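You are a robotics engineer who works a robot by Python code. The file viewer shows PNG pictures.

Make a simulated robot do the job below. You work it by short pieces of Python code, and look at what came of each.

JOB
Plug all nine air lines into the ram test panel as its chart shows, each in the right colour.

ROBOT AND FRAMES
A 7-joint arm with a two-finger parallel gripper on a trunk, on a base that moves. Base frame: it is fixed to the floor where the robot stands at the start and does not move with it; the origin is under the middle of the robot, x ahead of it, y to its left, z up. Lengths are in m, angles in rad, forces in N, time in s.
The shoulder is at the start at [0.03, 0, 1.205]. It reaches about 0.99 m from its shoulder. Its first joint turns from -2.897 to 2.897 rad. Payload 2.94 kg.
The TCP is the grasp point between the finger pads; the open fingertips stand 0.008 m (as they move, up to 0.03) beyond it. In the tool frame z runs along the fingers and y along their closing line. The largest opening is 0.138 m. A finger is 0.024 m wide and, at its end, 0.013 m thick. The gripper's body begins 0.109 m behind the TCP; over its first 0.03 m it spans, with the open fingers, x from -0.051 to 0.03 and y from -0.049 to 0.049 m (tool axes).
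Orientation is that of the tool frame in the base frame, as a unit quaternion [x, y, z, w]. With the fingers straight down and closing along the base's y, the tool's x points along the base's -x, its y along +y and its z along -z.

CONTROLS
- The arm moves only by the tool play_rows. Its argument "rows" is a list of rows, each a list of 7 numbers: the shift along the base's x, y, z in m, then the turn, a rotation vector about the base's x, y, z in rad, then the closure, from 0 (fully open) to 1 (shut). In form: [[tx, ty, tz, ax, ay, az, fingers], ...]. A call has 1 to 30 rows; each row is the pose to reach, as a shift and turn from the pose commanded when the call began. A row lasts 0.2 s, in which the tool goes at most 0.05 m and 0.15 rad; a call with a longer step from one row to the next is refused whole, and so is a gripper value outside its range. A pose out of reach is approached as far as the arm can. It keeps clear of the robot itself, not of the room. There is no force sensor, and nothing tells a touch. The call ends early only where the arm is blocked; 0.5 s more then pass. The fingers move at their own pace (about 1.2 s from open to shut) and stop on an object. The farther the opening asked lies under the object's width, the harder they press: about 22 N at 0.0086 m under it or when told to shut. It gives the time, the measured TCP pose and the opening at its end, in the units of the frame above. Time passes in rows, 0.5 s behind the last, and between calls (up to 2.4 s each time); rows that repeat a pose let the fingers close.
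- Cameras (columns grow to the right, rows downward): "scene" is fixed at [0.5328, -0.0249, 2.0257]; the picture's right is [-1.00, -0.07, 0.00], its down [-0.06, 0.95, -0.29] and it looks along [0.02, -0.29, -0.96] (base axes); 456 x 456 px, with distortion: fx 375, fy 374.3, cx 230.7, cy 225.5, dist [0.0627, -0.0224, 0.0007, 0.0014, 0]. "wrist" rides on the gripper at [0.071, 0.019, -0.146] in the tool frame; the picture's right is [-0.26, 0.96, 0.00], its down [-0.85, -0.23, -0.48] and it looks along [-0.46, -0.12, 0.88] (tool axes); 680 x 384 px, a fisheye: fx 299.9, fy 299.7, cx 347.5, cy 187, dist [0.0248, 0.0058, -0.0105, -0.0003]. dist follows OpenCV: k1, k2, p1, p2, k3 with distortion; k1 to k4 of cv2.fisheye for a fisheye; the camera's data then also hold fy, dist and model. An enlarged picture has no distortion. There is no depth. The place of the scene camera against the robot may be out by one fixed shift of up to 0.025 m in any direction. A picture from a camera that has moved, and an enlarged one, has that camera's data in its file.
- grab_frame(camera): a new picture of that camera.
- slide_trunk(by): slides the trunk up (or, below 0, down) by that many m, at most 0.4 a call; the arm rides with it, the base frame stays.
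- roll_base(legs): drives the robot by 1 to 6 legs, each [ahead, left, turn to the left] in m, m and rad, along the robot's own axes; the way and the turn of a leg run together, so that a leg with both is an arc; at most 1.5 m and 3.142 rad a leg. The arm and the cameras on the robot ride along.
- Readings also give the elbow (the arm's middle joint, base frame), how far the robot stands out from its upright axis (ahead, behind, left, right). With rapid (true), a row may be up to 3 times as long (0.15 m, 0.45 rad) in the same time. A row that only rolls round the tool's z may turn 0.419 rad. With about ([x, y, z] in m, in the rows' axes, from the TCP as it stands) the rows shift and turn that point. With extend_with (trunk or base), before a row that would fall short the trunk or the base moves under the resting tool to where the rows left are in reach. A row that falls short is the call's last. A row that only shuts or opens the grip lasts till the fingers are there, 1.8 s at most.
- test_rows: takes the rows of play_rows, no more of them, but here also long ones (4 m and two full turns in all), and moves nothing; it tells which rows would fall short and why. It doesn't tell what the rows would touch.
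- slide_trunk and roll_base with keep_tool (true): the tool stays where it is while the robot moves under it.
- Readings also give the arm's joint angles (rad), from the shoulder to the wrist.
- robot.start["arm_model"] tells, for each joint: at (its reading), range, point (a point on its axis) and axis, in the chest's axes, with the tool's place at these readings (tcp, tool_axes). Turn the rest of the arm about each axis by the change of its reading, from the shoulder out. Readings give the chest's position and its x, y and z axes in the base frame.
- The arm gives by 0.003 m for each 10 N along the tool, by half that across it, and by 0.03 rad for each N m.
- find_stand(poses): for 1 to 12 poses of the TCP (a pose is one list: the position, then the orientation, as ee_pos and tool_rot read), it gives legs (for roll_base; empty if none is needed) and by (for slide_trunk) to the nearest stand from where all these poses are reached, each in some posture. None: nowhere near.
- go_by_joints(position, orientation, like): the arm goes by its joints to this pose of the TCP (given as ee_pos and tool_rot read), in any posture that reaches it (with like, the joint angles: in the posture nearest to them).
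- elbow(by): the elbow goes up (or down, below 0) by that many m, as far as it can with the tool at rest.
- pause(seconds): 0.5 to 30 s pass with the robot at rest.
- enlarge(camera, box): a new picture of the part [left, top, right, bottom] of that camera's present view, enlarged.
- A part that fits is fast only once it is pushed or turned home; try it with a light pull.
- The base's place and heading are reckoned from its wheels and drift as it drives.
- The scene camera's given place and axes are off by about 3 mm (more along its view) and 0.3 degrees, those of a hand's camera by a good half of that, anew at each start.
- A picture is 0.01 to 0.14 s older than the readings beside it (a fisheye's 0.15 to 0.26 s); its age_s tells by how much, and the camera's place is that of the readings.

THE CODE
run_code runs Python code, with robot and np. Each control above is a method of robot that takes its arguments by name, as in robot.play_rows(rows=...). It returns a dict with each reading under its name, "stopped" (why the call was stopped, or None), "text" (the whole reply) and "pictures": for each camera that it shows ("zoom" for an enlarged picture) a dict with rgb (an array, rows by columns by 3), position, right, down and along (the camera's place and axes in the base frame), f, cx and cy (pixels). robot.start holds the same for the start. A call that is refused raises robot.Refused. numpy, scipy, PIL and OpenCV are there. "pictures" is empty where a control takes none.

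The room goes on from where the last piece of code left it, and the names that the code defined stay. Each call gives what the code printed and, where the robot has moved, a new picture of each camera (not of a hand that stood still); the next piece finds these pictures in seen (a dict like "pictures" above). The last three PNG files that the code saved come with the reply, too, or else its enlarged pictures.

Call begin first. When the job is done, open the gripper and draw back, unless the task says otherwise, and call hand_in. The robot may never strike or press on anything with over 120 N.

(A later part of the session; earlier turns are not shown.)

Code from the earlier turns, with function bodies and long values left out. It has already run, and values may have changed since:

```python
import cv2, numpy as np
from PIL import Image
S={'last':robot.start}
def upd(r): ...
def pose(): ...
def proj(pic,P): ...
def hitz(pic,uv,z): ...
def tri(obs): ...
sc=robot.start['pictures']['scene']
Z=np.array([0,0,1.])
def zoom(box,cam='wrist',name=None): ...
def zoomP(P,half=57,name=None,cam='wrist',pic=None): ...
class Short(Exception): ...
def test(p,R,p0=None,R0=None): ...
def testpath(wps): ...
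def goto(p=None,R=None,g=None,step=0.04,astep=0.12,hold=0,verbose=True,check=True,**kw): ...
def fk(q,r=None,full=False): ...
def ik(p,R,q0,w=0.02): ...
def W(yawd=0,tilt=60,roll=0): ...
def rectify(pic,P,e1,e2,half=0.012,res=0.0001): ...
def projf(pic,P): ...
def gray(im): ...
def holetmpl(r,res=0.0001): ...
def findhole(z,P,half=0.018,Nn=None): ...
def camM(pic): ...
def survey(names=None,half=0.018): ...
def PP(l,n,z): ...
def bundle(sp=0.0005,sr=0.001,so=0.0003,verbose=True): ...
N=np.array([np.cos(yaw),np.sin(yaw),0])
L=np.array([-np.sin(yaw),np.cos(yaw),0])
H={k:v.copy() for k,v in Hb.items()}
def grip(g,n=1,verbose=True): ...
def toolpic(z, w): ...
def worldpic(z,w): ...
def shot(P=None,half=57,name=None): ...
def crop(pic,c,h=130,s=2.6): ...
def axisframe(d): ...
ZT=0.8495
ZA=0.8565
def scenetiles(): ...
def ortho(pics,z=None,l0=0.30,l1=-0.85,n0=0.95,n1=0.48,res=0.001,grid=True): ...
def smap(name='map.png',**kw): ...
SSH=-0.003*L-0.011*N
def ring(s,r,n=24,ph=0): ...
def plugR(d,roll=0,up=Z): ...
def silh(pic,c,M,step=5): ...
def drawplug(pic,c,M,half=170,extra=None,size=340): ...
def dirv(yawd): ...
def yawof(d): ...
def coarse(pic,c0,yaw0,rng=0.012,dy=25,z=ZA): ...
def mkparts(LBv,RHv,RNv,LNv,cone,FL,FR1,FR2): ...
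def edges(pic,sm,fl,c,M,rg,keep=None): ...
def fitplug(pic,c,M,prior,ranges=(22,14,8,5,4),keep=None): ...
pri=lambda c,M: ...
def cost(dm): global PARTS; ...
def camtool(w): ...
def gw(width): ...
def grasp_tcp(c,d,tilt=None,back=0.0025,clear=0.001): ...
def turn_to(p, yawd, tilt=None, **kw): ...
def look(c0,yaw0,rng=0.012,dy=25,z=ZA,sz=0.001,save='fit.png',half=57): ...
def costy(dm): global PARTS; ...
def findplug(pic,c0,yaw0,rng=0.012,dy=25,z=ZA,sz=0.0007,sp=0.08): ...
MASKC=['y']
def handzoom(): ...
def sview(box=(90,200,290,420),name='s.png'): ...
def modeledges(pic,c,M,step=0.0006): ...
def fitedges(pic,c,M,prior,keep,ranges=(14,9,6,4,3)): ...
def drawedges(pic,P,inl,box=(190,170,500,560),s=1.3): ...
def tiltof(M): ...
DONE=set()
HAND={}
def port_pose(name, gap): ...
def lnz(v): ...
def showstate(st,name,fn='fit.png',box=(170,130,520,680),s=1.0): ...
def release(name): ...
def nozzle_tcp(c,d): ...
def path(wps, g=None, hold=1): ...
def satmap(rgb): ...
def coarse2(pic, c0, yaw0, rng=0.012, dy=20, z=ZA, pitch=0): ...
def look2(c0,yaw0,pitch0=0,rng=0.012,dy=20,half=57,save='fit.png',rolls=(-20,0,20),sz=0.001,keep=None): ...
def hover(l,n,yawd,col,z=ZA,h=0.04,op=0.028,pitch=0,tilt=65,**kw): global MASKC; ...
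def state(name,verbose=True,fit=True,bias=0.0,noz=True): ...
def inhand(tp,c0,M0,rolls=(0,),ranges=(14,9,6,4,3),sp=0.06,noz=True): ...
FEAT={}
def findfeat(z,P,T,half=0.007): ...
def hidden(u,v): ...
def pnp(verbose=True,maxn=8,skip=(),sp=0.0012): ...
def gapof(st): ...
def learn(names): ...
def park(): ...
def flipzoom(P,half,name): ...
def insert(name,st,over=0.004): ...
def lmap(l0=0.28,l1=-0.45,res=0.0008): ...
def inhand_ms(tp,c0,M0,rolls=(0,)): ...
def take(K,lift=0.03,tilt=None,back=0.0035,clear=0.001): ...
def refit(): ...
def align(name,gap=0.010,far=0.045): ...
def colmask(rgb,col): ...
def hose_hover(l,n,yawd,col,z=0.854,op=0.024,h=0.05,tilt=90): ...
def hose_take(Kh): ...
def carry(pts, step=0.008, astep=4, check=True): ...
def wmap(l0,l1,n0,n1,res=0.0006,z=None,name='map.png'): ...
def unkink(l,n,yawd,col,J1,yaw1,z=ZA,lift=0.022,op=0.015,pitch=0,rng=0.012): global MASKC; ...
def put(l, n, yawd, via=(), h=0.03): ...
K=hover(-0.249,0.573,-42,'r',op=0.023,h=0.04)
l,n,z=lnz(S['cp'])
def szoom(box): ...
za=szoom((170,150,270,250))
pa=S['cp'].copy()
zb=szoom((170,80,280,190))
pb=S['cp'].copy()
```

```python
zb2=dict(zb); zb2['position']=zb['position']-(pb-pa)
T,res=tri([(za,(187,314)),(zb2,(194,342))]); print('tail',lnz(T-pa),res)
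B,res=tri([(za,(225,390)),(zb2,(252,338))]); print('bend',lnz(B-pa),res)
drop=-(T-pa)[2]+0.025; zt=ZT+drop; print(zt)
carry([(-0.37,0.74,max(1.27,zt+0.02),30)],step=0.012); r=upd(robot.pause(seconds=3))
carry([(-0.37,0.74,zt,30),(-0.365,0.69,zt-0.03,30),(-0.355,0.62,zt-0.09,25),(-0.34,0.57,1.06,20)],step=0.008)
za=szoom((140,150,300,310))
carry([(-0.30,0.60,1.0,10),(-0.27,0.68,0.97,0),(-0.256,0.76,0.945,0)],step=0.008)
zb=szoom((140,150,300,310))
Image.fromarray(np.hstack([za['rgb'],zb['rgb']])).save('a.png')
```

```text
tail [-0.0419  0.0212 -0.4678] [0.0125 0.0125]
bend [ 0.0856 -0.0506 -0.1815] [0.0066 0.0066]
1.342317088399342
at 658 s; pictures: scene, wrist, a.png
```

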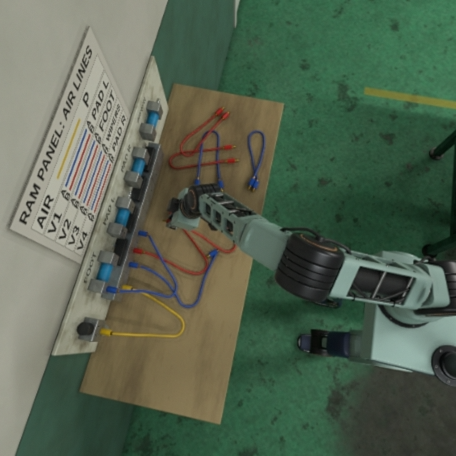

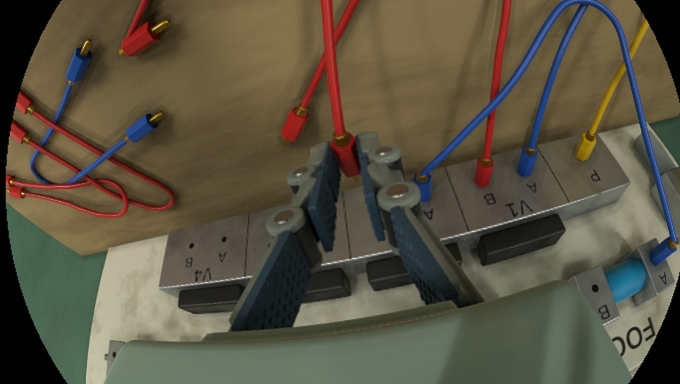

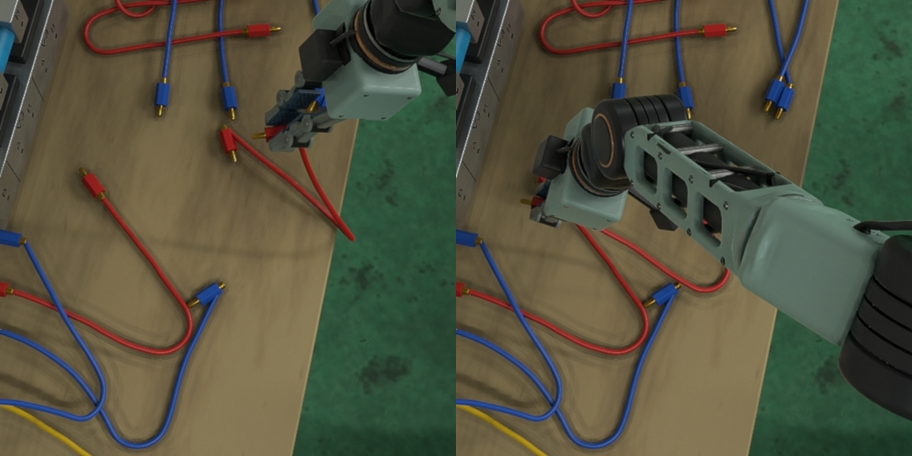

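```python
st=align('V2B'); st=insert('V2B',st); release('V2B'); park(); lmap(0.05,-0.55,0.0008)
```

```text
V2B: face [ -0.1 -23.6   1.6] tip [-0.  -9.6  1.7] y/p 0.2 0.3 hand [-11.    0.   31.2] 65.2 q 0.84 (39, 42) lag [ 2.8 -1.2  0.1] (8, 1.6)
  V2B: face [  0.9 -17.    1.3] tip [ 0.9 -3.   1.5] y/p 0.3 0.5 hand [-11.1   0.   31.4] 65.4 q 0.93 (42, 42) lag [ 1.8 -0.6 -0.7] (8, 2.7)
  V2B: face [ -0.3 -10.4   0.1] tip [-0.3  3.6 -0.3] y/p 0.1 -1.4 hand [-10.5  -0.2  31.6] 63.5 q 0.9 (0, 0) lag [ 2.2  0.8 -1. ] (8, 2.3)
  gaps [0.3  0.24] lag [ 2.   4.8 -1.1] hand [-10.6  -0.1  31.8] (8, 2.6)
  pull: hand aim -1.9 mm, gap 0.39 mm
at 676 s; pictures: scene, wrist, fit.png, map.png
```

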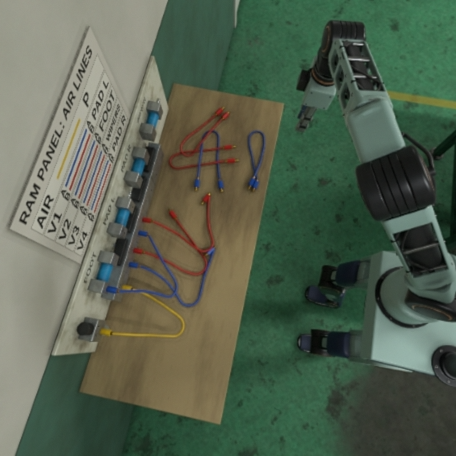

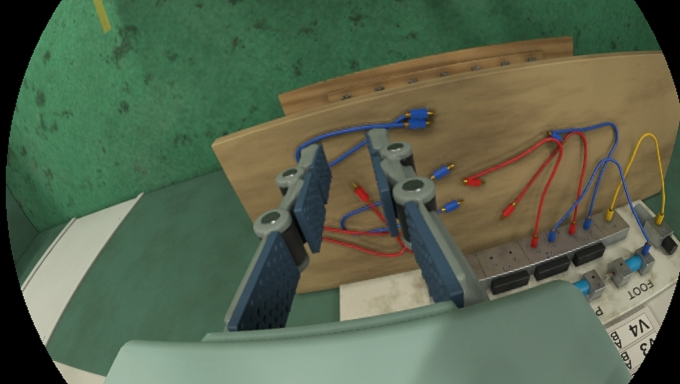

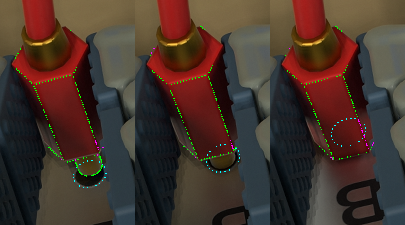

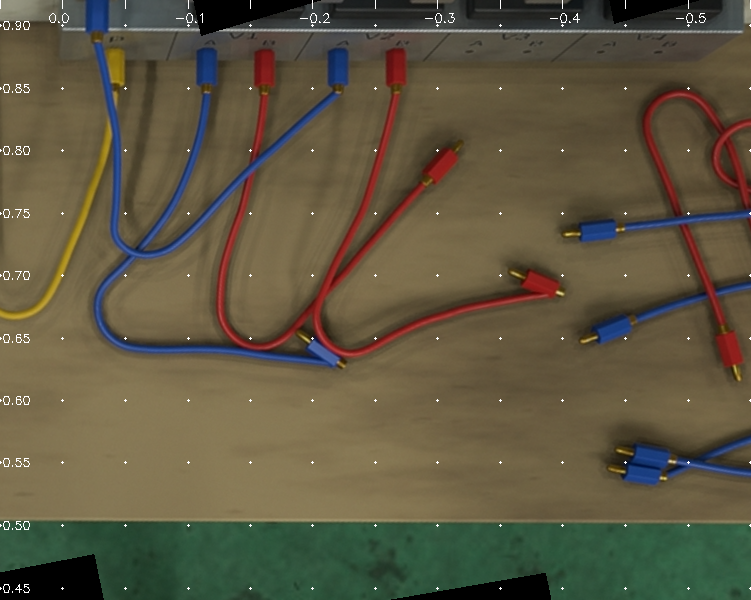

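```python
turn_to(PP(-0.38,0.64,1.04),60,88,verbose=False)
l,n=unkink(-0.37,0.698,66,'r',(-0.338,0.712),-40,op=0.012)
K=hover(l,n,-40,'r',op=0.026,rng=0.018,dy=30)
```

```text
plug [-0.3676  0.6974  0.857 ] yaw 67.4 pitch/roll [ 0.5 -4.2] {'n': 329, 'inl': 260, 'noz': (68, 85), 'q': 0.78, 'coarse': 0.68}
width 0.0061
plug [-0.3617  0.7369  0.855 ] yaw -39.6 pitch/roll [1.4 1.1] {'n': 305, 'inl': 268, 'noz': (31, 46), 'q': 0.88, 'coarse': 0.69}
at 695 s; pictures: scene, wrist, fit0.png, fit.png
```

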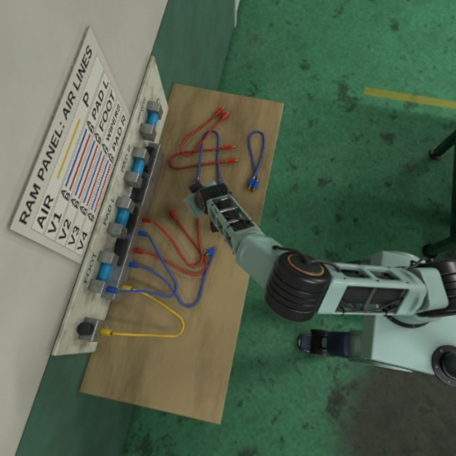

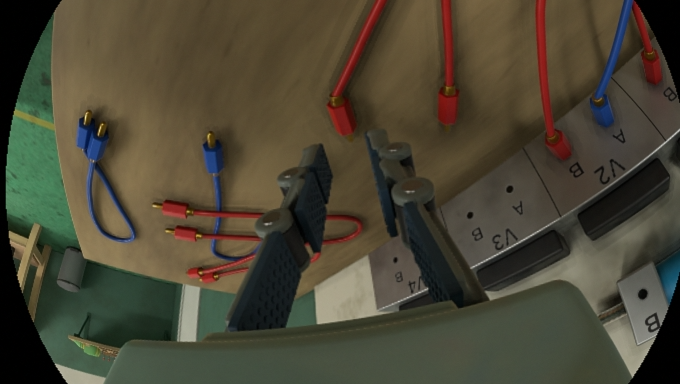

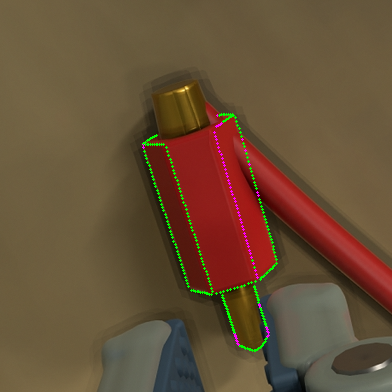

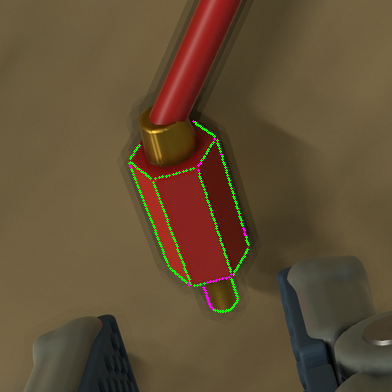

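```python
take(K,lift=0.03,back=0.004)
carry([(-0.34,0.72,0.99,-20),(-0.28,0.73,1.07,0),(-0.18,0.75,1.08,0),(-0.10,0.76,1.055,0)],step=0.012)
st=align('FB'); st=insert('FB',st); release('FB'); park(); lmap(0.05,-0.55,0.0008)
```

```text
width 0.016 expected [-13.5   0.   35. ] 65.0 fit [-12.7  -0.4  36.1] 63.4 roll -4.1 {'n': 181, 'inl': 165, 'noz': (31, 39), 'q': 0.91}
  FB: face [  0.2 -24.6   0.6] tip [  0.2 -10.6   0.4] y/p 0.2 -0.5 hand [-10.2  -0.1  31.1] 63.7 q 0.81 (31, 40) lag [ 2.2 -1.5 -0.7] (8, 3.3)
  FB: face [ -0.1 -16.6   0.1] tip [ 0.  -2.6  0.1] y/p 0.3 0.2 hand [-10.4  -0.   30.9] 64.3 q 0.88 (39, 39) lag [ 2.3 -1.3 -0.1] (8, 2.0)
  FB: face [  0.2 -10.2   0.7] tip [0.2 3.7 0.9] y/p 0.2 0.8 hand [-10.6  -0.1  30.7] 65.1 q 0.85 (0, 0) lag [ 2.1  0.4 -0.5] (8, 1.8)
  gaps [-0.21  0.15] lag [ 2.3  4.  -0.5] hand [-10.3  -0.3  31.1] (8, 2.2)
  pull: hand aim -2.0 mm, gap 0.14 mm
at 724 s; pictures: scene, wrist, hand.png, fit.png, map.png
```

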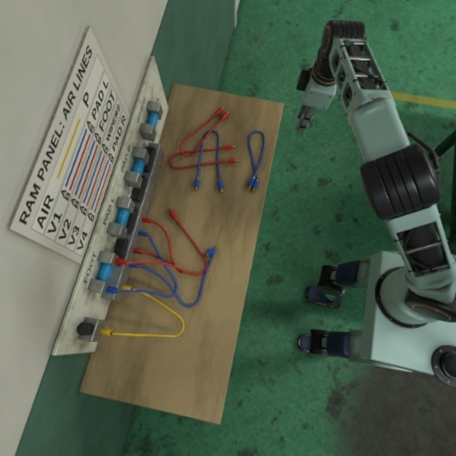

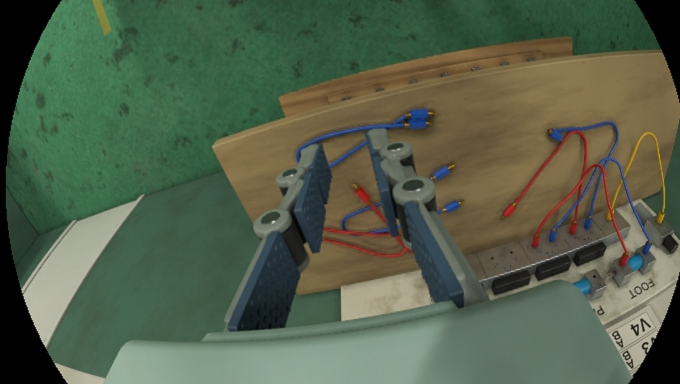

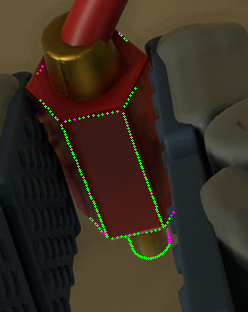

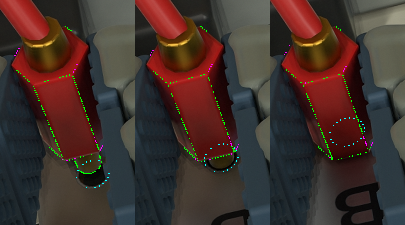

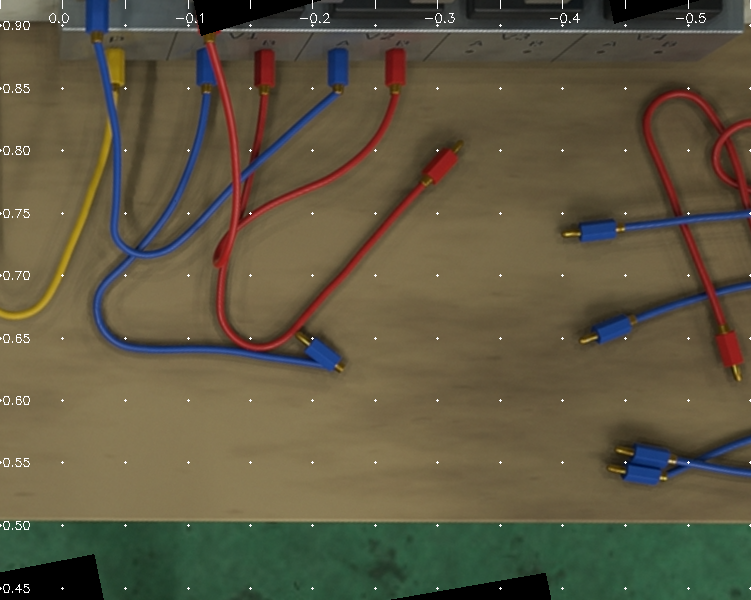

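```python
turn_to(PP(-0.33,0.70,1.06),-40,70,verbose=False)
K=hover(-0.311,0.796,-42,'r',op=0.026,rng=0.015,sz=0.0004)
take(K,lift=0.03,back=0.005)
carry([(-0.32,0.74,0.99,-25),(-0.28,0.74,1.05,0),(-0.252,0.77,1.055,0)],step=0.012)
st=align('LB'); st=insert('LB',st); release('LB'); park(); lmap(0.05,-0.55,0.0008)
```

```text
plug [-0.3091  0.7948  0.8569] yaw -42.6 pitch/roll [-0.1  4.2] {'n': 305, 'inl': 268, 'noz': (25, 47), 'q': 0.88, 'coarse': 0.84}
width 0.016 expected [-14.8   0.   34.8] 65.0 fit [-16.8  -0.5  37.8] 65.3 roll -8.9 {'n': 181, 'inl': 168, 'noz': (38, 39), 'q': 0.92}
  LB: face [ -0.9 -24.5   0.2] tip [ -0.9 -10.5   0.2] y/p -0.1 -0.0 hand [-14.6  -0.2  32.9] 65.2 q 0.83 (34, 39) lag [ 2.3 -1.   0.3] (8, 1.3)
  LB: face [  0.2 -15.6   0.8] tip [ 0.1 -1.6  0.9] y/p -0.1 0.3 hand [-14.7  -0.3  33. ] 65.4 q 0.88 (40, 40) lag [ 1.8 -1.7 -0.5] (8, 2.6)
  LB: face [  0.3 -10.4   0.6] tip [0.2 3.6 0.8] y/p -0.4 1.0 hand [-14.7  -0.3  32.4] 66.3 q 0.85 (0, 0) lag [ 1.5 -0.1 -0.4] (8, 1.6)
  gaps [1.32 0.9  0.85 0.79] lag [ 1.8  6.3 -0.5] hand [-14.6  -0.4  32.3] (8, 3.5)
  pull: hand aim -1.6 mm, gap 0.84 mm
at 756 s; pictures: scene, wrist, hand.png, fit.png, map.png
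```

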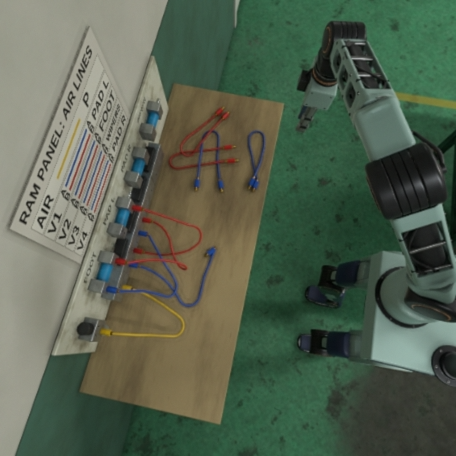

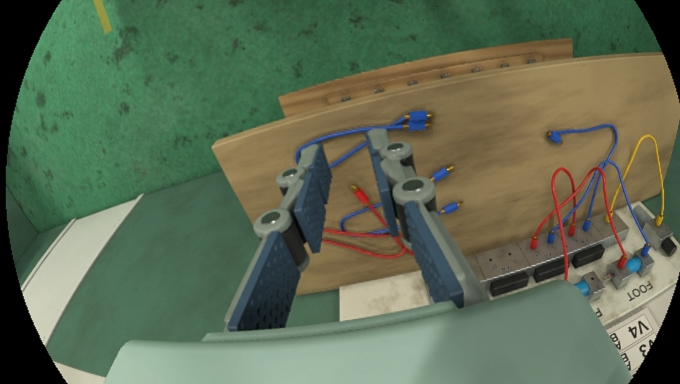

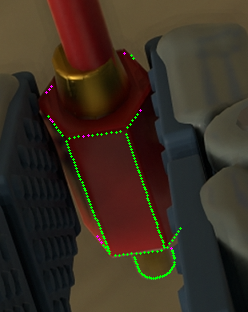

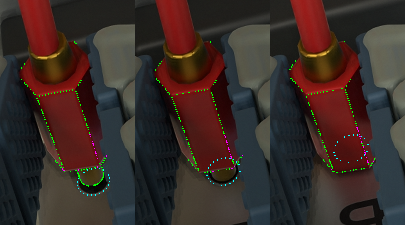

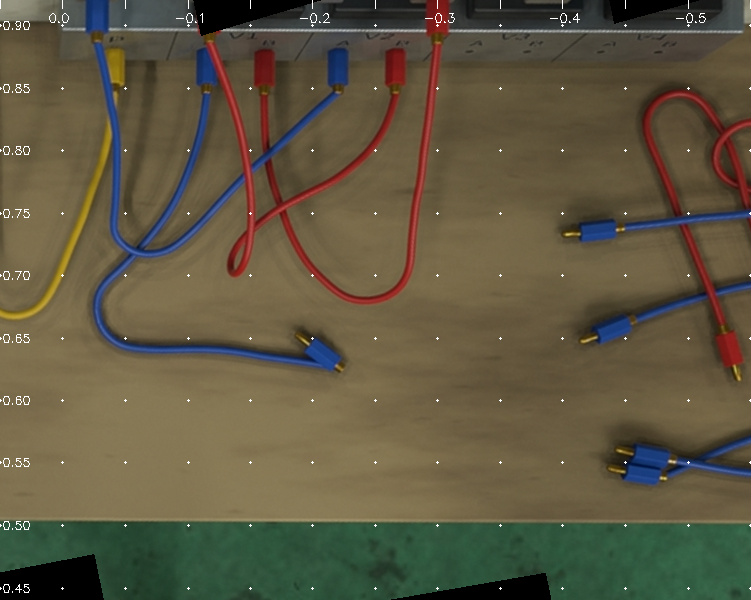

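```python
turn_to(PP(-0.2,0.60,1.08),50,88,verbose=False)
l,n=unkink(-0.199,0.646,50,'b',(-0.21,0.595),-75,op=0.012)
K=hover(l,n,-75,'b',op=0.026,rng=0.018,dy=30,sz=0.0004)
```

```text
plug [-0.1977  0.6453  0.858 ] yaw 52.8 pitch/roll [-0.1 11.5] {'n': 328, 'inl': 301, 'noz': (73, 87), 'q': 0.86, 'coarse': 0.61}
width 0.0062
plug [-0.2563  0.6129  0.8565] yaw -41.8 pitch/roll [ -5.4 -26.8] {'n': 306, 'inl': 28, 'noz': (16, 48), 'q': 0.09, 'coarse': 0.0}
at 776 s; pictures: scene, wrist, fit0.png, fit.png
```

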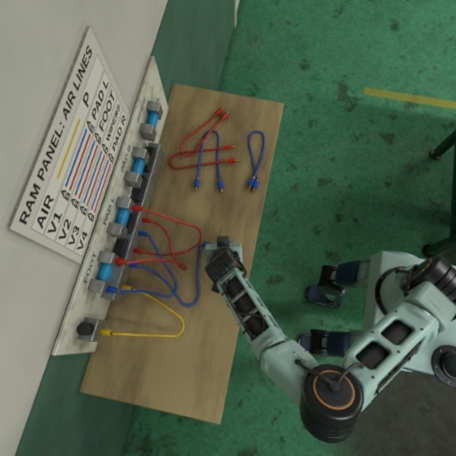

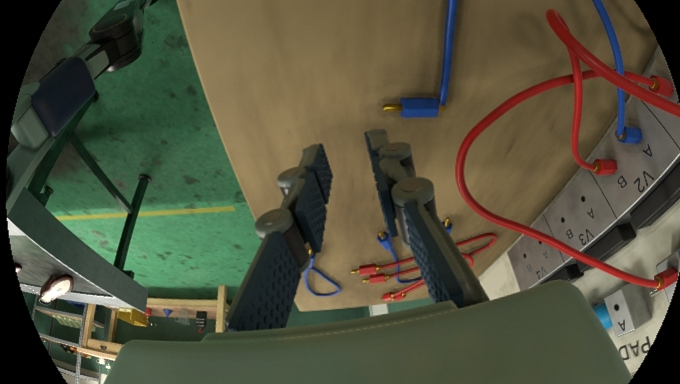

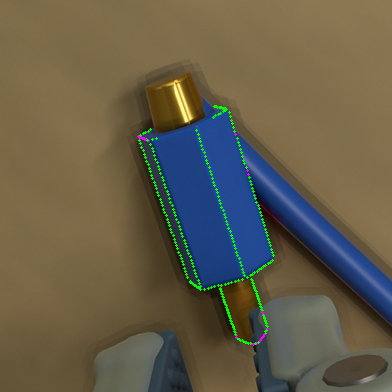

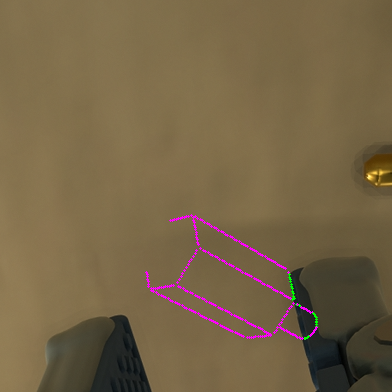

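```python
w=shot(); T=hitz(w,(384,107),ZA); F=hitz(w,(446,107),ZA); d=(T-F)/np.linalg.norm(T-F); print(lnz(T),lnz(F),yawof(d),lnz(T-0.014*d))
print(S['last']['text'])
r=upd(robot.pause(seconds=0.5))
goto(S['cp']+0.08*Z-0.02*N,verbose=False)
r=upd(robot.elbow(by=0.2)); print(r['elbow'],r['joint angles'],r['ee_pos'],S['cp'])
Image.fromarray(w['rgb'][::4,::4]).save('a.png')
```

```text
[-0.2239  0.63    0.8565] [-0.2247  0.6784  0.8565] 179.051702028593 [-0.2241  0.644   0.8565]
time_s: 775.6
ee_pos: [0.5607, -0.2983, 0.9226]
tool_rot: [0.648, 0.731, -0.144, 0.161]
gripper_width: 0.0261
joint angles: [-0.948, 1.162, -1.122, 1.958, 1.002, 0.654, 0.667]
elbow: [0.3583, 0.0509, 1.3425]
joints allow a turn about the tool's z of: [2.443, -5.236]
trunk travel left (down, up): [-0.435, 0.018]
robot x, y, heading: [0.0686, -0.1586, -0.148]
stands out: [0.548, 0.283, 0.332, 0.283]
chest position: [0.0688, -0.1614, 1.2137]
chest axes: [[0.9887, -0.1499, 0.0001], [0.1499, 0.9887, 0.0], [-0.0001, 0.0, 1.0]]
[0.3006, -0.1291, 1.5122] [-0.374, 0.511, -0.302, 2.033, -0.513, 0.609, 1.836] [0.5419, -0.2936, 1.0043] [ 0.5411 -0.2931  1.0019]
at 779 s; pictures: scene, wrist, a.png
```

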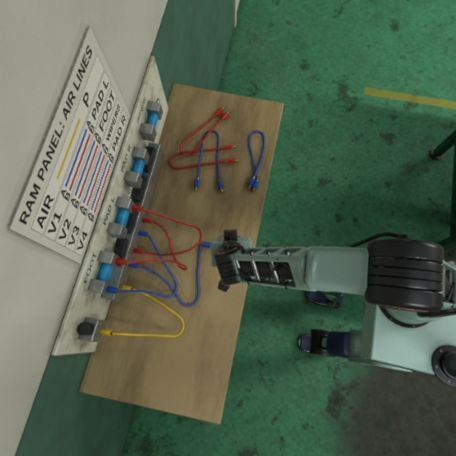

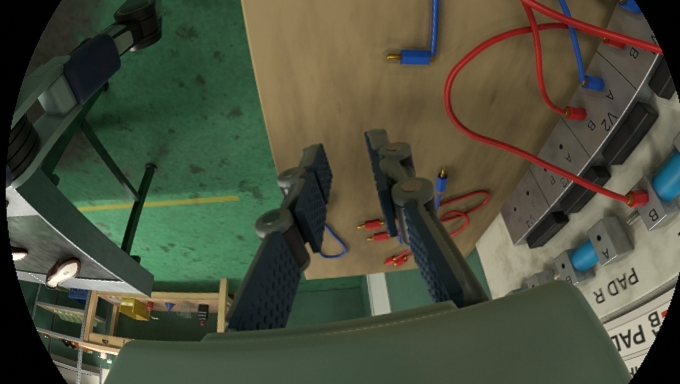

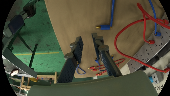

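```python
w=shot(); m=colmask(w['rgb'],'r'); C=sc['position']+SSH
for l,n in [(-0.175,0.735),(-0.20,0.695),(-0.24,0.68),(-0.277,0.705),(-0.28,0.73),(-0.283,0.76),(-0.288,0.80)]:
    P=PP(l,n,ZA); out=[]
    for z in np.arange(0.855,1.04,0.002):
        Q=C+(P-C)*(z-C[2])/(ZA-C[2]); u,v=proj(w,Q)
        if 0<=u<679 and 0<=v<383 and m[int(round(v)),int(round(u))]: out.append(lnz(Q))
    print((l,n),[o.round(3).tolist() for o in out[::4]])
for tl in (75,70):
  for yw in (-181,179):
    p=grasp_tcp(PP(-0.224,0.644,ZA),dirv(yw),tl); y0=S['yaw']
    wps=[(PP(-0.224,0.60,1.02),W(y0+(yw-y0)*t,85)) for t in (0.25,0.5,0.75,1)]+[(p+0.12*Z-0.03*N,W(yw,tl)),(p-0.03*N,W(yw,tl)),(p,W(yw,tl))]
    if yw<0: print(tl,yw,testpath(wps))
Image.fromarray(w['rgb'][::4,::4]).save('a.png')
```

```text
(-0.175, 0.735) [[-0.167, 0.727, 0.901], [-0.165, 0.725, 0.909], [-0.162, 0.723, 0.923], [-0.161, 0.721, 0.931]]
(-0.2, 0.695) [[-0.19, 0.688, 0.903], [-0.189, 0.687, 0.911]]
(-0.24, 0.68) [[-0.231, 0.675, 0.893], [-0.229, 0.674, 0.901], [-0.208, 0.662, 0.987]]
(-0.277, 0.705) [[-0.277, 0.705, 0.855], [-0.255, 0.693, 0.935], [-0.253, 0.691, 0.943]]
(-0.28, 0.73) [[-0.256, 0.714, 0.943], [-0.254, 0.713, 0.951]]
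(-0.283, 0.76) [[-0.254, 0.739, 0.961], [-0.251, 0.737, 0.969]]
(-0.288, 0.8) [[-0.251, 0.769, 0.987], [-0.248, 0.767, 0.995]]
75 -181 every row is in reach
70 -181 every row is in reach
at 779 s; pictures: scene, wrist, a.png
```

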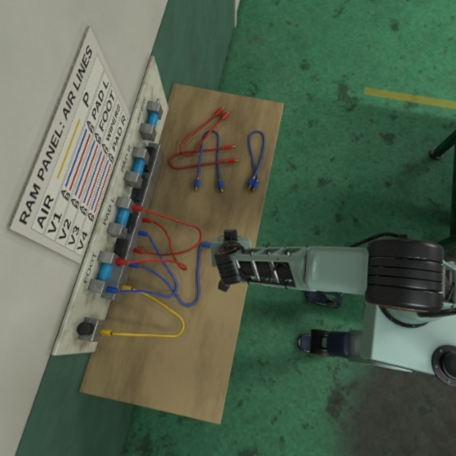

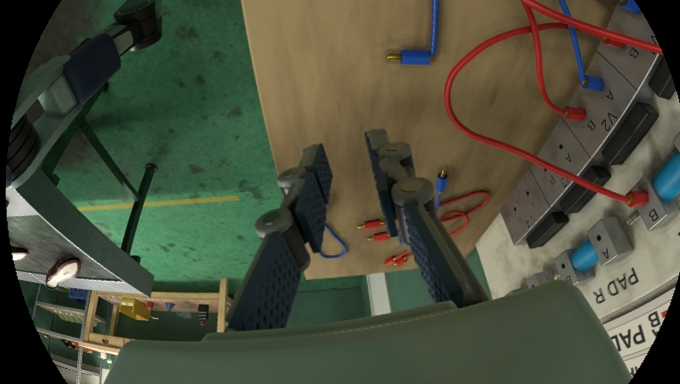

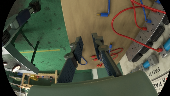

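```python
def unkink(l,n,yawd,col,J1,yaw1,z=ZA,lift=0.022,op=0.015,pitch=0,rng=0.012,flip=0):
    global MASKC
    MASKC=[col]; c0=PP(l,n,z); d=dirv(yawd)
    def ntcp(c,d): return c+0.0138*d+Z*0.0228
    turn_to(ntcp(c0,d)+0.07*Z,yawd+flip,90,g=gw(op),verbose=False); turn_to(ntcp(c0,d)+0.028*Z,yawd+flip,90,hold=2,step=0.015,verbose=False)
    if flip:
        goto(S['cp']+0.02*Z+0.02*d,hold=2,verbose=False)
    K=look2(c0,yawd,pitch,rng=rng,save='fit0.png',sz=0.0005)
    if K['info']['q']<0.55: raise Short('poor plug fit')
    dlt=ntcp(K['c'],dirv(K['yaw']))-K['p']
    turn_to(S['cp']+dlt+0.022*Z,K['yaw']+flip,90,step=0.012,verbose=False); goto(S['cp']-0.022*Z,step=0.006,hold=1,verbose=False)
    grip(gw(0.007),1,False); r=grip(1.0,2)
    if not 0.004<r['gripper_width']<0.008: raise Short('nozzle grip')
    dz=K['c'][2]-ZA if abs(K['c'][2]-ZA)>0.003 else 0; zdown=S['cp'][2]-dz
    goto(S['cp']+lift*Z,step=0.008,verbose=False)
    y0=S['yaw']-flip; J0=S['cp']-0.045*dirv(y0); J1=PP(J1[0],J1[1],J0[2]); k=int(max(abs(yaw1-y0)/5,np.linalg.norm(J1-J0)/0.006))+1; wps=[]
    for t in np.linspace(0,1,k+1)[1:]:
        yy=y0+(yaw1-y0)*t; wps.append((J0+(J1-J0)*min(1,t*1.6)+0.045*dirv(yy),W(yy+flip,90)))
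    path(wps); S['yaw']=yaw1+flip
    p=S['cp'].copy(); p[2]=zdown+0.0005; goto(p,step=0.007,hold=4,verbose=False)
    grip(gw(0.018),2,False); goto(S['cp']+0.035*Z,step=0.01,verbose=False)
    c=p-0.0138*dirv(yaw1); return c@L,c@N
goto(PP(-0.224,0.59,1.02),verbose=False); turn_to(S['cp'],0,90,verbose=False)
l,n=unkink(-0.224,0.644,-181,'b',(-0.155,0.652),-112,flip=180,lift=0.012)
goto(S['cp']+0.06*Z,hold=2,verbose=False); turn_to(PP(-0.17,0.62,1.02),0,88,g=gw(0.06),hold=2,verbose=False)
w=wmap(0.02,-0.32,0.76,0.54)
```

```text
plug [-0.2236  0.6411  0.8566] yaw 179.5 pitch/roll [-2.6 -0.1] {'n': 314, 'inl': 181, 'noz': (46, 74), 'q': 0.55, 'coarse': 0.43}
width 0.0059
at 800 s; pictures: scene, wrist, fit0.png, map.png
```

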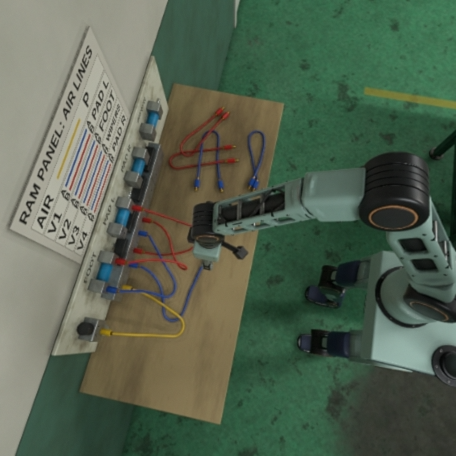

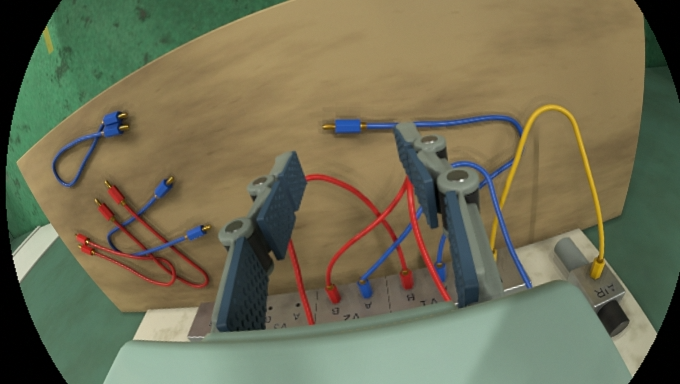

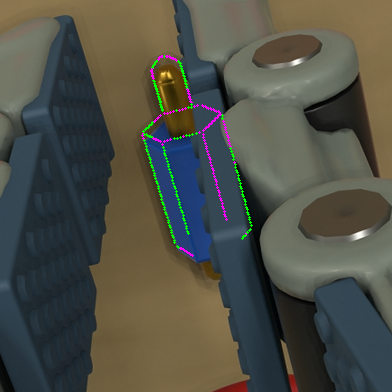

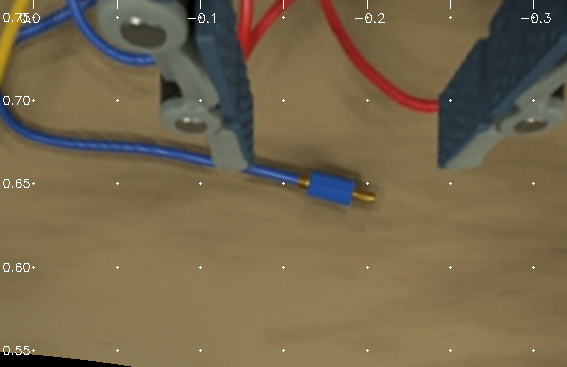

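```python
turn_to(PP(-0.17,0.63,1.03),-103,70,g=gw(0.024),verbose=False)
K=hover(-0.191,0.644,-103,'b',op=0.024,sz=0.0004)
if K['info']['q']<0.7: raise Short('fit')
take(K,lift=0.025,back=0.005)
carry([(-0.17,0.62,0.96,-85),(-0.16,0.64,1.04,-45),(-0.17,0.70,1.07,0),(-0.174,0.77,1.055,0)],step=0.01)
st=align('LA'); sview((100,170,260,330),name='s1.png')
```

```text
plug [-0.1914  0.6442  0.8569] yaw -105.1 pitch/roll [ 3.2 -3.1] {'n': 307, 'inl': 273, 'noz': (44, 50), 'q': 0.89, 'coarse': 0.72}
width 0.0159 expected [-13.9   0.   36.1] 65.0 fit [-14.3  -0.3  35.4] 65.3 roll -3.2 {'n': 184, 'inl': 158, 'noz': (39, 41), 'q': 0.83}
  LA: face [ -0.6 -23.9   2.3] tip [-0.6 -9.9  2.3] y/p 0.1 0.2 hand [-12.7  -0.1  31.8] 65.1 q 0.84 (31, 40) lag [ 2.5 -1.8 -0.3] (8, 1.8)
at 823 s; pictures: scene, wrist, hand.png, fit.png, s1.png
```

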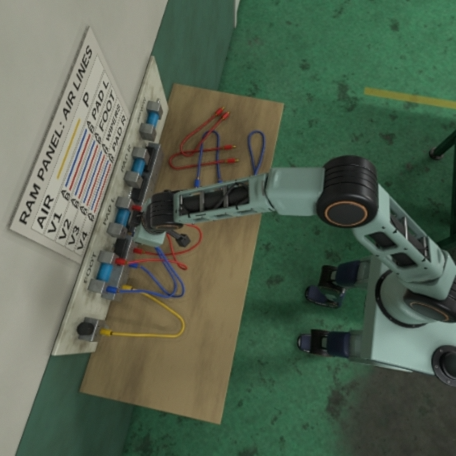

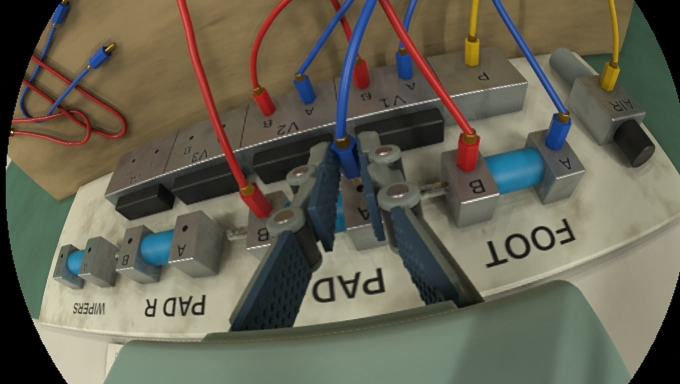

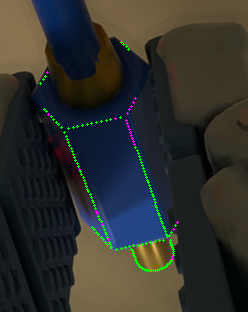

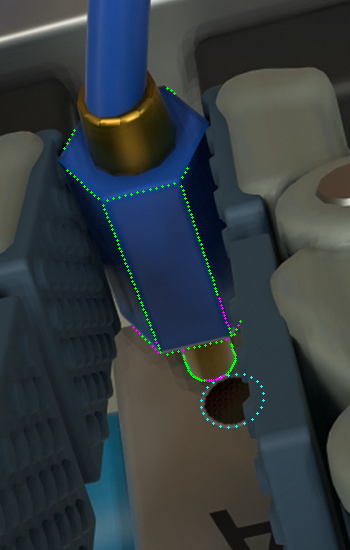

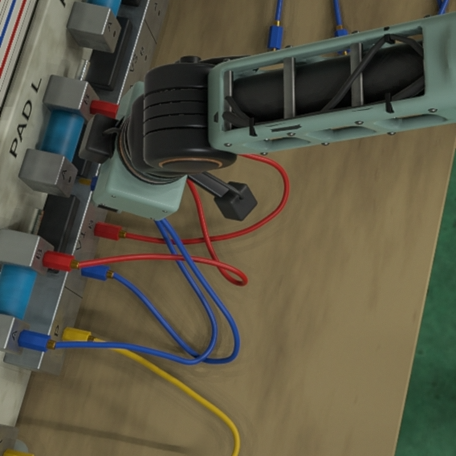

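```python
st=insert('LA',st); release('LA')
turn_to(PP(-0.2,0.68,1.14),0,70,verbose=False); turn_to(PP(-0.25,0.56,1.14),0,80,verbose=False)
r=upd(robot.slide_trunk(by=-0.06,keep_tool=True))
r=upd(robot.roll_base(legs=[[0.0,-0.29,0.0]])); print(r['text'])
r=upd(robot.pause(seconds=0.5)); S['cp'],S['cR']=pose()
turn_to(PP(-0.45,0.76,1.07),0,62,g=0.0,hold=2,verbose=False)
pw,Rw,w=pnp(maxn=14,sp=0.004); print(lnz(S['cp']-pw))
```

```text
LA: face [  0.2 -16.8   1.1] tip [ 0.2 -2.8  1.2] y/p 0.2 0.2 hand [-12.7  -0.1  31.8] 65.2 q 0.92 (40, 40) lag [ 2.  -1.5 -0.5] (8, 1.8)
  LA: face [-0.1 -9.9  0.1] tip [-0.   4.1  0.1] y/p 0.2 -0.1 hand [-12.7  -0.2  32. ] 65.0 q 0.89 (0, 0) lag [ 2.1 -0.1 -0.5] (8, 1.7)
  gaps [1.73 0.39 0.3 ] lag [ 2.   4.3 -0.5] hand [-12.5  -0.3  32.1] (8, 1.7)
  pull: hand aim -1.7 mm, gap -0.01 mm
time_s: 841.1
ee_pos: [0.4759, -0.6172, 1.1408]
tool_rot: [0.069, 0.994, -0.005, 0.086]
gripper_width: 0.0269
joint angles: [0.822, 0.122, 0.632, 1.859, -0.042, 1.012, -0.19]
elbow: [0.1089, -0.5067, 1.508]
trunk travel left (down, up): [-0.375, 0.078]
robot x, y, heading: [0.0215, -0.4532, -0.149]
stands out: [0.502, 0.283, 0.283, 0.283]
chest position: [0.0221, -0.4532, 1.1545]
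chest axes: [[0.9889, -0.1489, 0.0], [0.1489, 0.9889, -0.0002], [0.0, 0.0002, 1.0]]
  pnp ['RB_l', 'WA_l', 'RB', 'WA', 'WB_l', 'WB', 'V4B_l', 'V4A_l', 'V3B_l', 'V4B', 'V4A', 'V3A_l', 'V3B', 'LA_l'] [ 5.4  3.4 -1.5  0.6  9.3 -1.4] cost 10.8
[-0.0023 -0.0039  0.0025]
at 843 s; pictures: scene, wrist, fit.png
```

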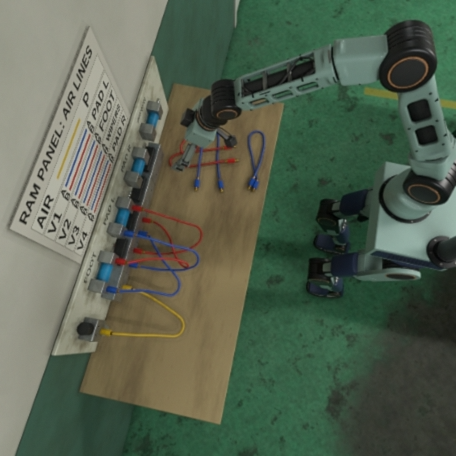

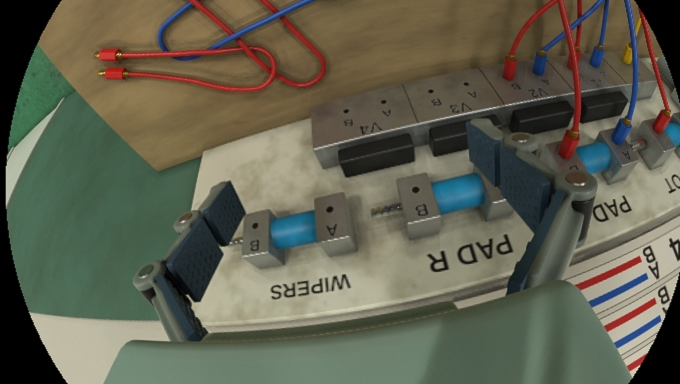

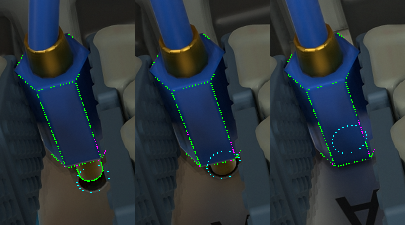

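```python
X=[S['pnpx'].copy()]
for l,n,z,t in [(-0.52,0.75,1.05,62),(-0.40,0.77,1.02,65),(-0.47,0.78,0.98,60),(-0.56,0.74,1.0,62)]:
    turn_to(PP(l,n,z),0,t,hold=2,verbose=False); pnp(False,maxn=12,sp=0.004); X.append(S['pnpx'].copy())
X=np.array(X); print((X*1000).round(1)); sh=X[:,:3].mean(0); sh[2]=0
for n in H: H[n]=H[n]-sh
for n in FEAT: FEAT[n]=(FEAT[n][0]-sh,FEAT[n][1])
SSH=SSH-sh; N0=H['V3A']@N; print(lnz(sh),N0,{n:round(float(H[n]@L),4) for n in H if n not in DONE})
turn_to(PP(-0.57,0.72,1.10),0,88,hold=2,verbose=False)
o=shot(PP(-0.57,0.73,ZA),115); a=ortho([o],l0=-0.38,l1=-0.76,n0=0.87,n1=0.56,res=0.0005,z=0.858); Image.fromarray(a).save('map.png')
```

```text
[[ 5.4  3.4 -1.5  0.6  9.3 -1.4]
 [ 1.6  3.1  0.4  3.  -1.6 -2.5]
 [ 3.5  2.6  0.8 -2.6 -1.2 -1.4]
 [ 3.   3.  -0.4  1.6 -0.1 -1.9]
 [ 2.8  3.5  0.5 -0.9 -0.7 -4.4]]
[0.0035 0.0028 0.    ] 0.8607679973287723 {'V3A': -0.3136, 'V3B': -0.3575, 'V4A': -0.4135, 'V4B': -0.4575, 'RA': -0.3324, 'RB': -0.4084, 'WA': -0.4873, 'WB': -0.5633}
at 849 s; pictures: scene, wrist, map.png
```

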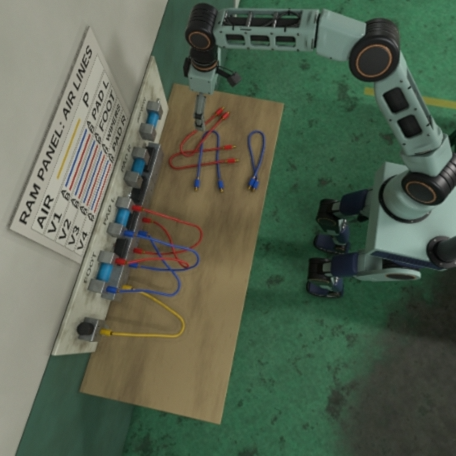

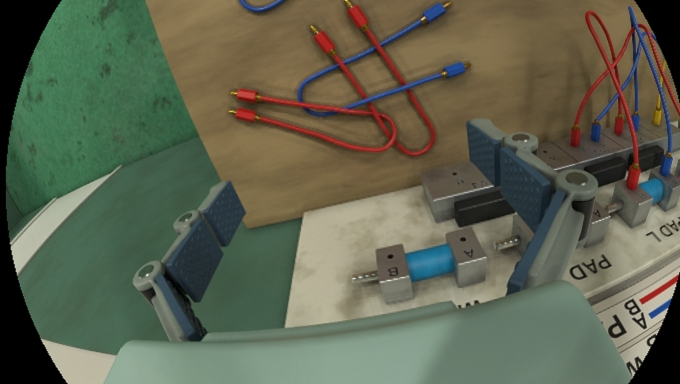

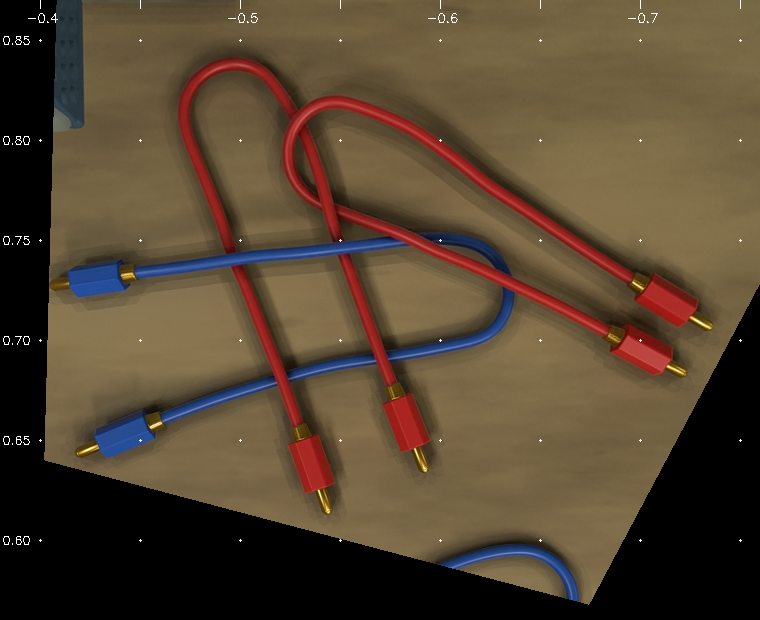

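```python
turn_to(PP(-0.56,0.56,1.05),80,90,g=gw(0.018),hold=1,verbose=False)
w=shot(); Image.fromarray(ortho([w],l0=-0.41,l1=-0.70,n0=0.63,n1=0.49,res=0.0006)).save('map.png')
Kh=hose_hover(-0.575,0.543,80,'b',z=0.855,op=0.018,h=0.04)
```

```text
hose at [-0.5749  0.5424  0.855 ] yaw 87.8 apparent width 5.0
at 854 s; pictures: scene, wrist, map.png, fit.png
```

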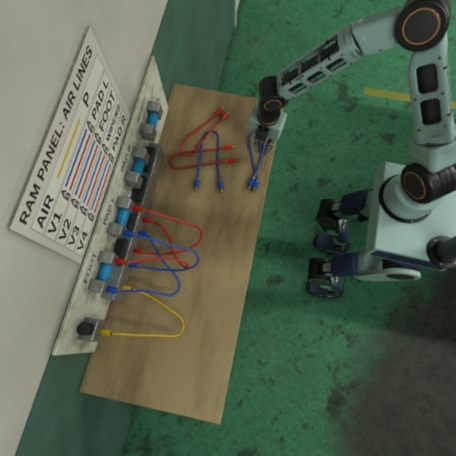

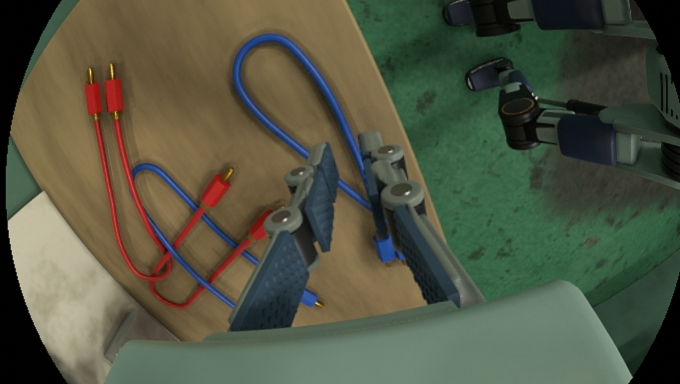

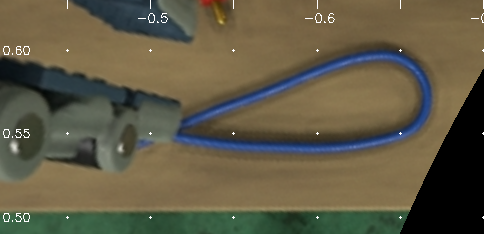

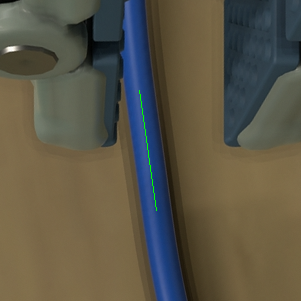

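```python
hose_take(Kh); l0,n0,z0=lnz(S['cp']); y0=S['yaw']
carry([(l0-0.005,n0,z0+0.008,y0),(l0-0.10,n0,z0+0.008,y0),(l0-0.10,n0,z0+0.04,y0),(l0-0.102,n0+0.014,z0+0.04,y0-20),(l0-0.104,n0+0.014,z0+0.002,y0-20)],step=0.007)
grip(gw(0.018),2,False); goto(S['cp']+0.07*Z,step=0.012,verbose=False)
turn_to(PP(-0.58,0.66,1.08),0,88,g=0.0,hold=2,verbose=False)
w=wmap(-0.38,-0.80,0.87,0.5,res=0.0007)
```

```text
width 0.0053
at 871 s; pictures: scene, wrist, map.png
```

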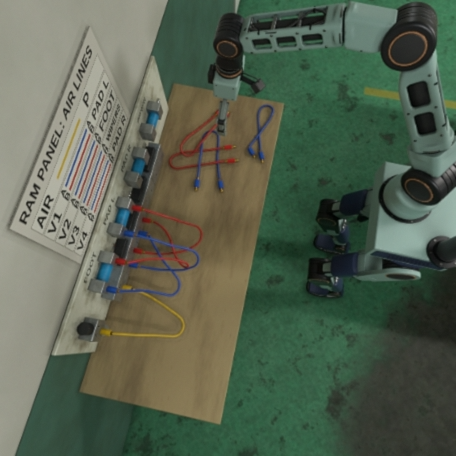

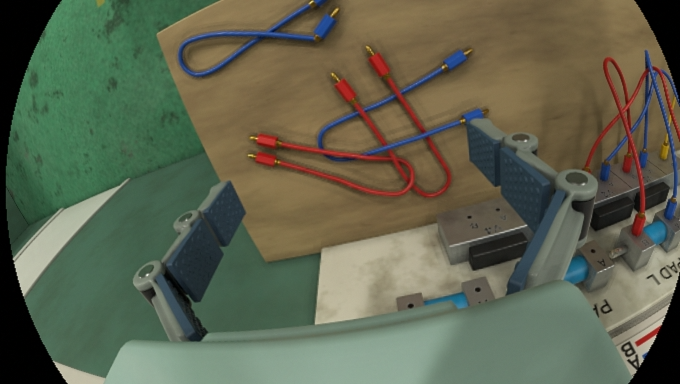

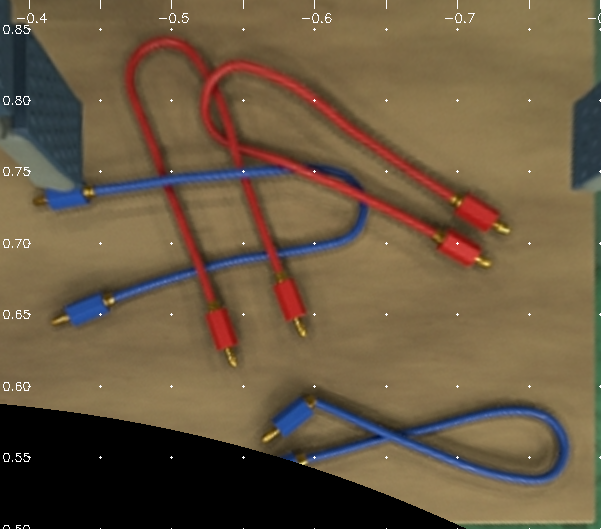

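```python
turn_to(PP(-0.46,0.64,1.04),111,70,g=gw(0.026),verbose=False)
K=hover(-0.43,0.649,111,'b',op=0.026,sz=0.0004)
if K['info']['q']<0.7: raise Short('fit')
take(K,lift=0.03,back=0.005)
carry([(-0.46,0.645,0.96,115),(-0.465,0.60,1.0,125),(-0.46,0.555,1.02,130)],step=0.008)
sview((150,90,290,230),name='s1.png')
```

```text
plug [-0.4289  0.6508  0.8562] yaw 112.2 pitch/roll [-0.9  2.2] {'n': 302, 'inl': 286, 'noz': (37, 44), 'q': 0.95, 'coarse': 0.72}
width 0.0161 expected [-15.    0.   34.5] 65.0 fit [-15.8  -0.1  35.7] 65.4 roll -2.8 {'n': 181, 'inl': 174, 'noz': (36, 39), 'q': 0.96}
at 888 s; pictures: scene, wrist, fit.png, hand.png, s1.png
```

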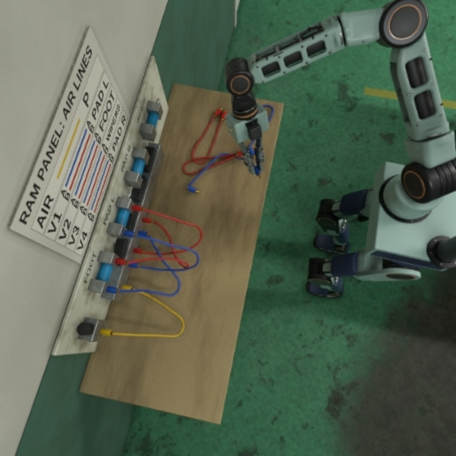

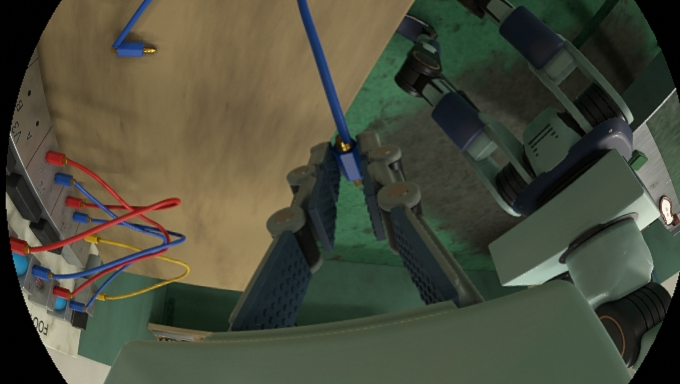

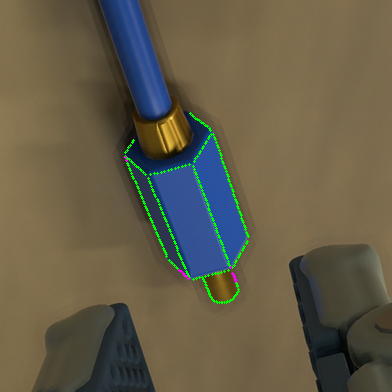

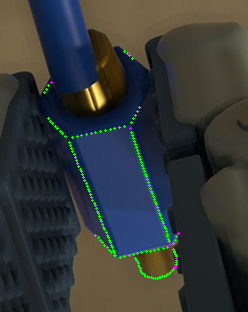

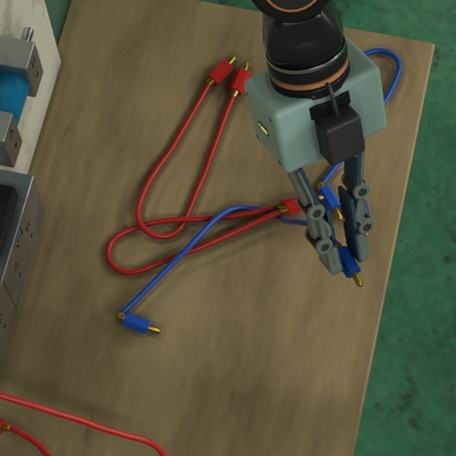

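```python
carry([(-0.45,0.555,1.04,60),(-0.43,0.56,1.05,-10)],step=0.008)
sview((190,110,290,210),name='s1.png')
```

```text
at 896 s; pictures: scene, wrist, s1.png
```

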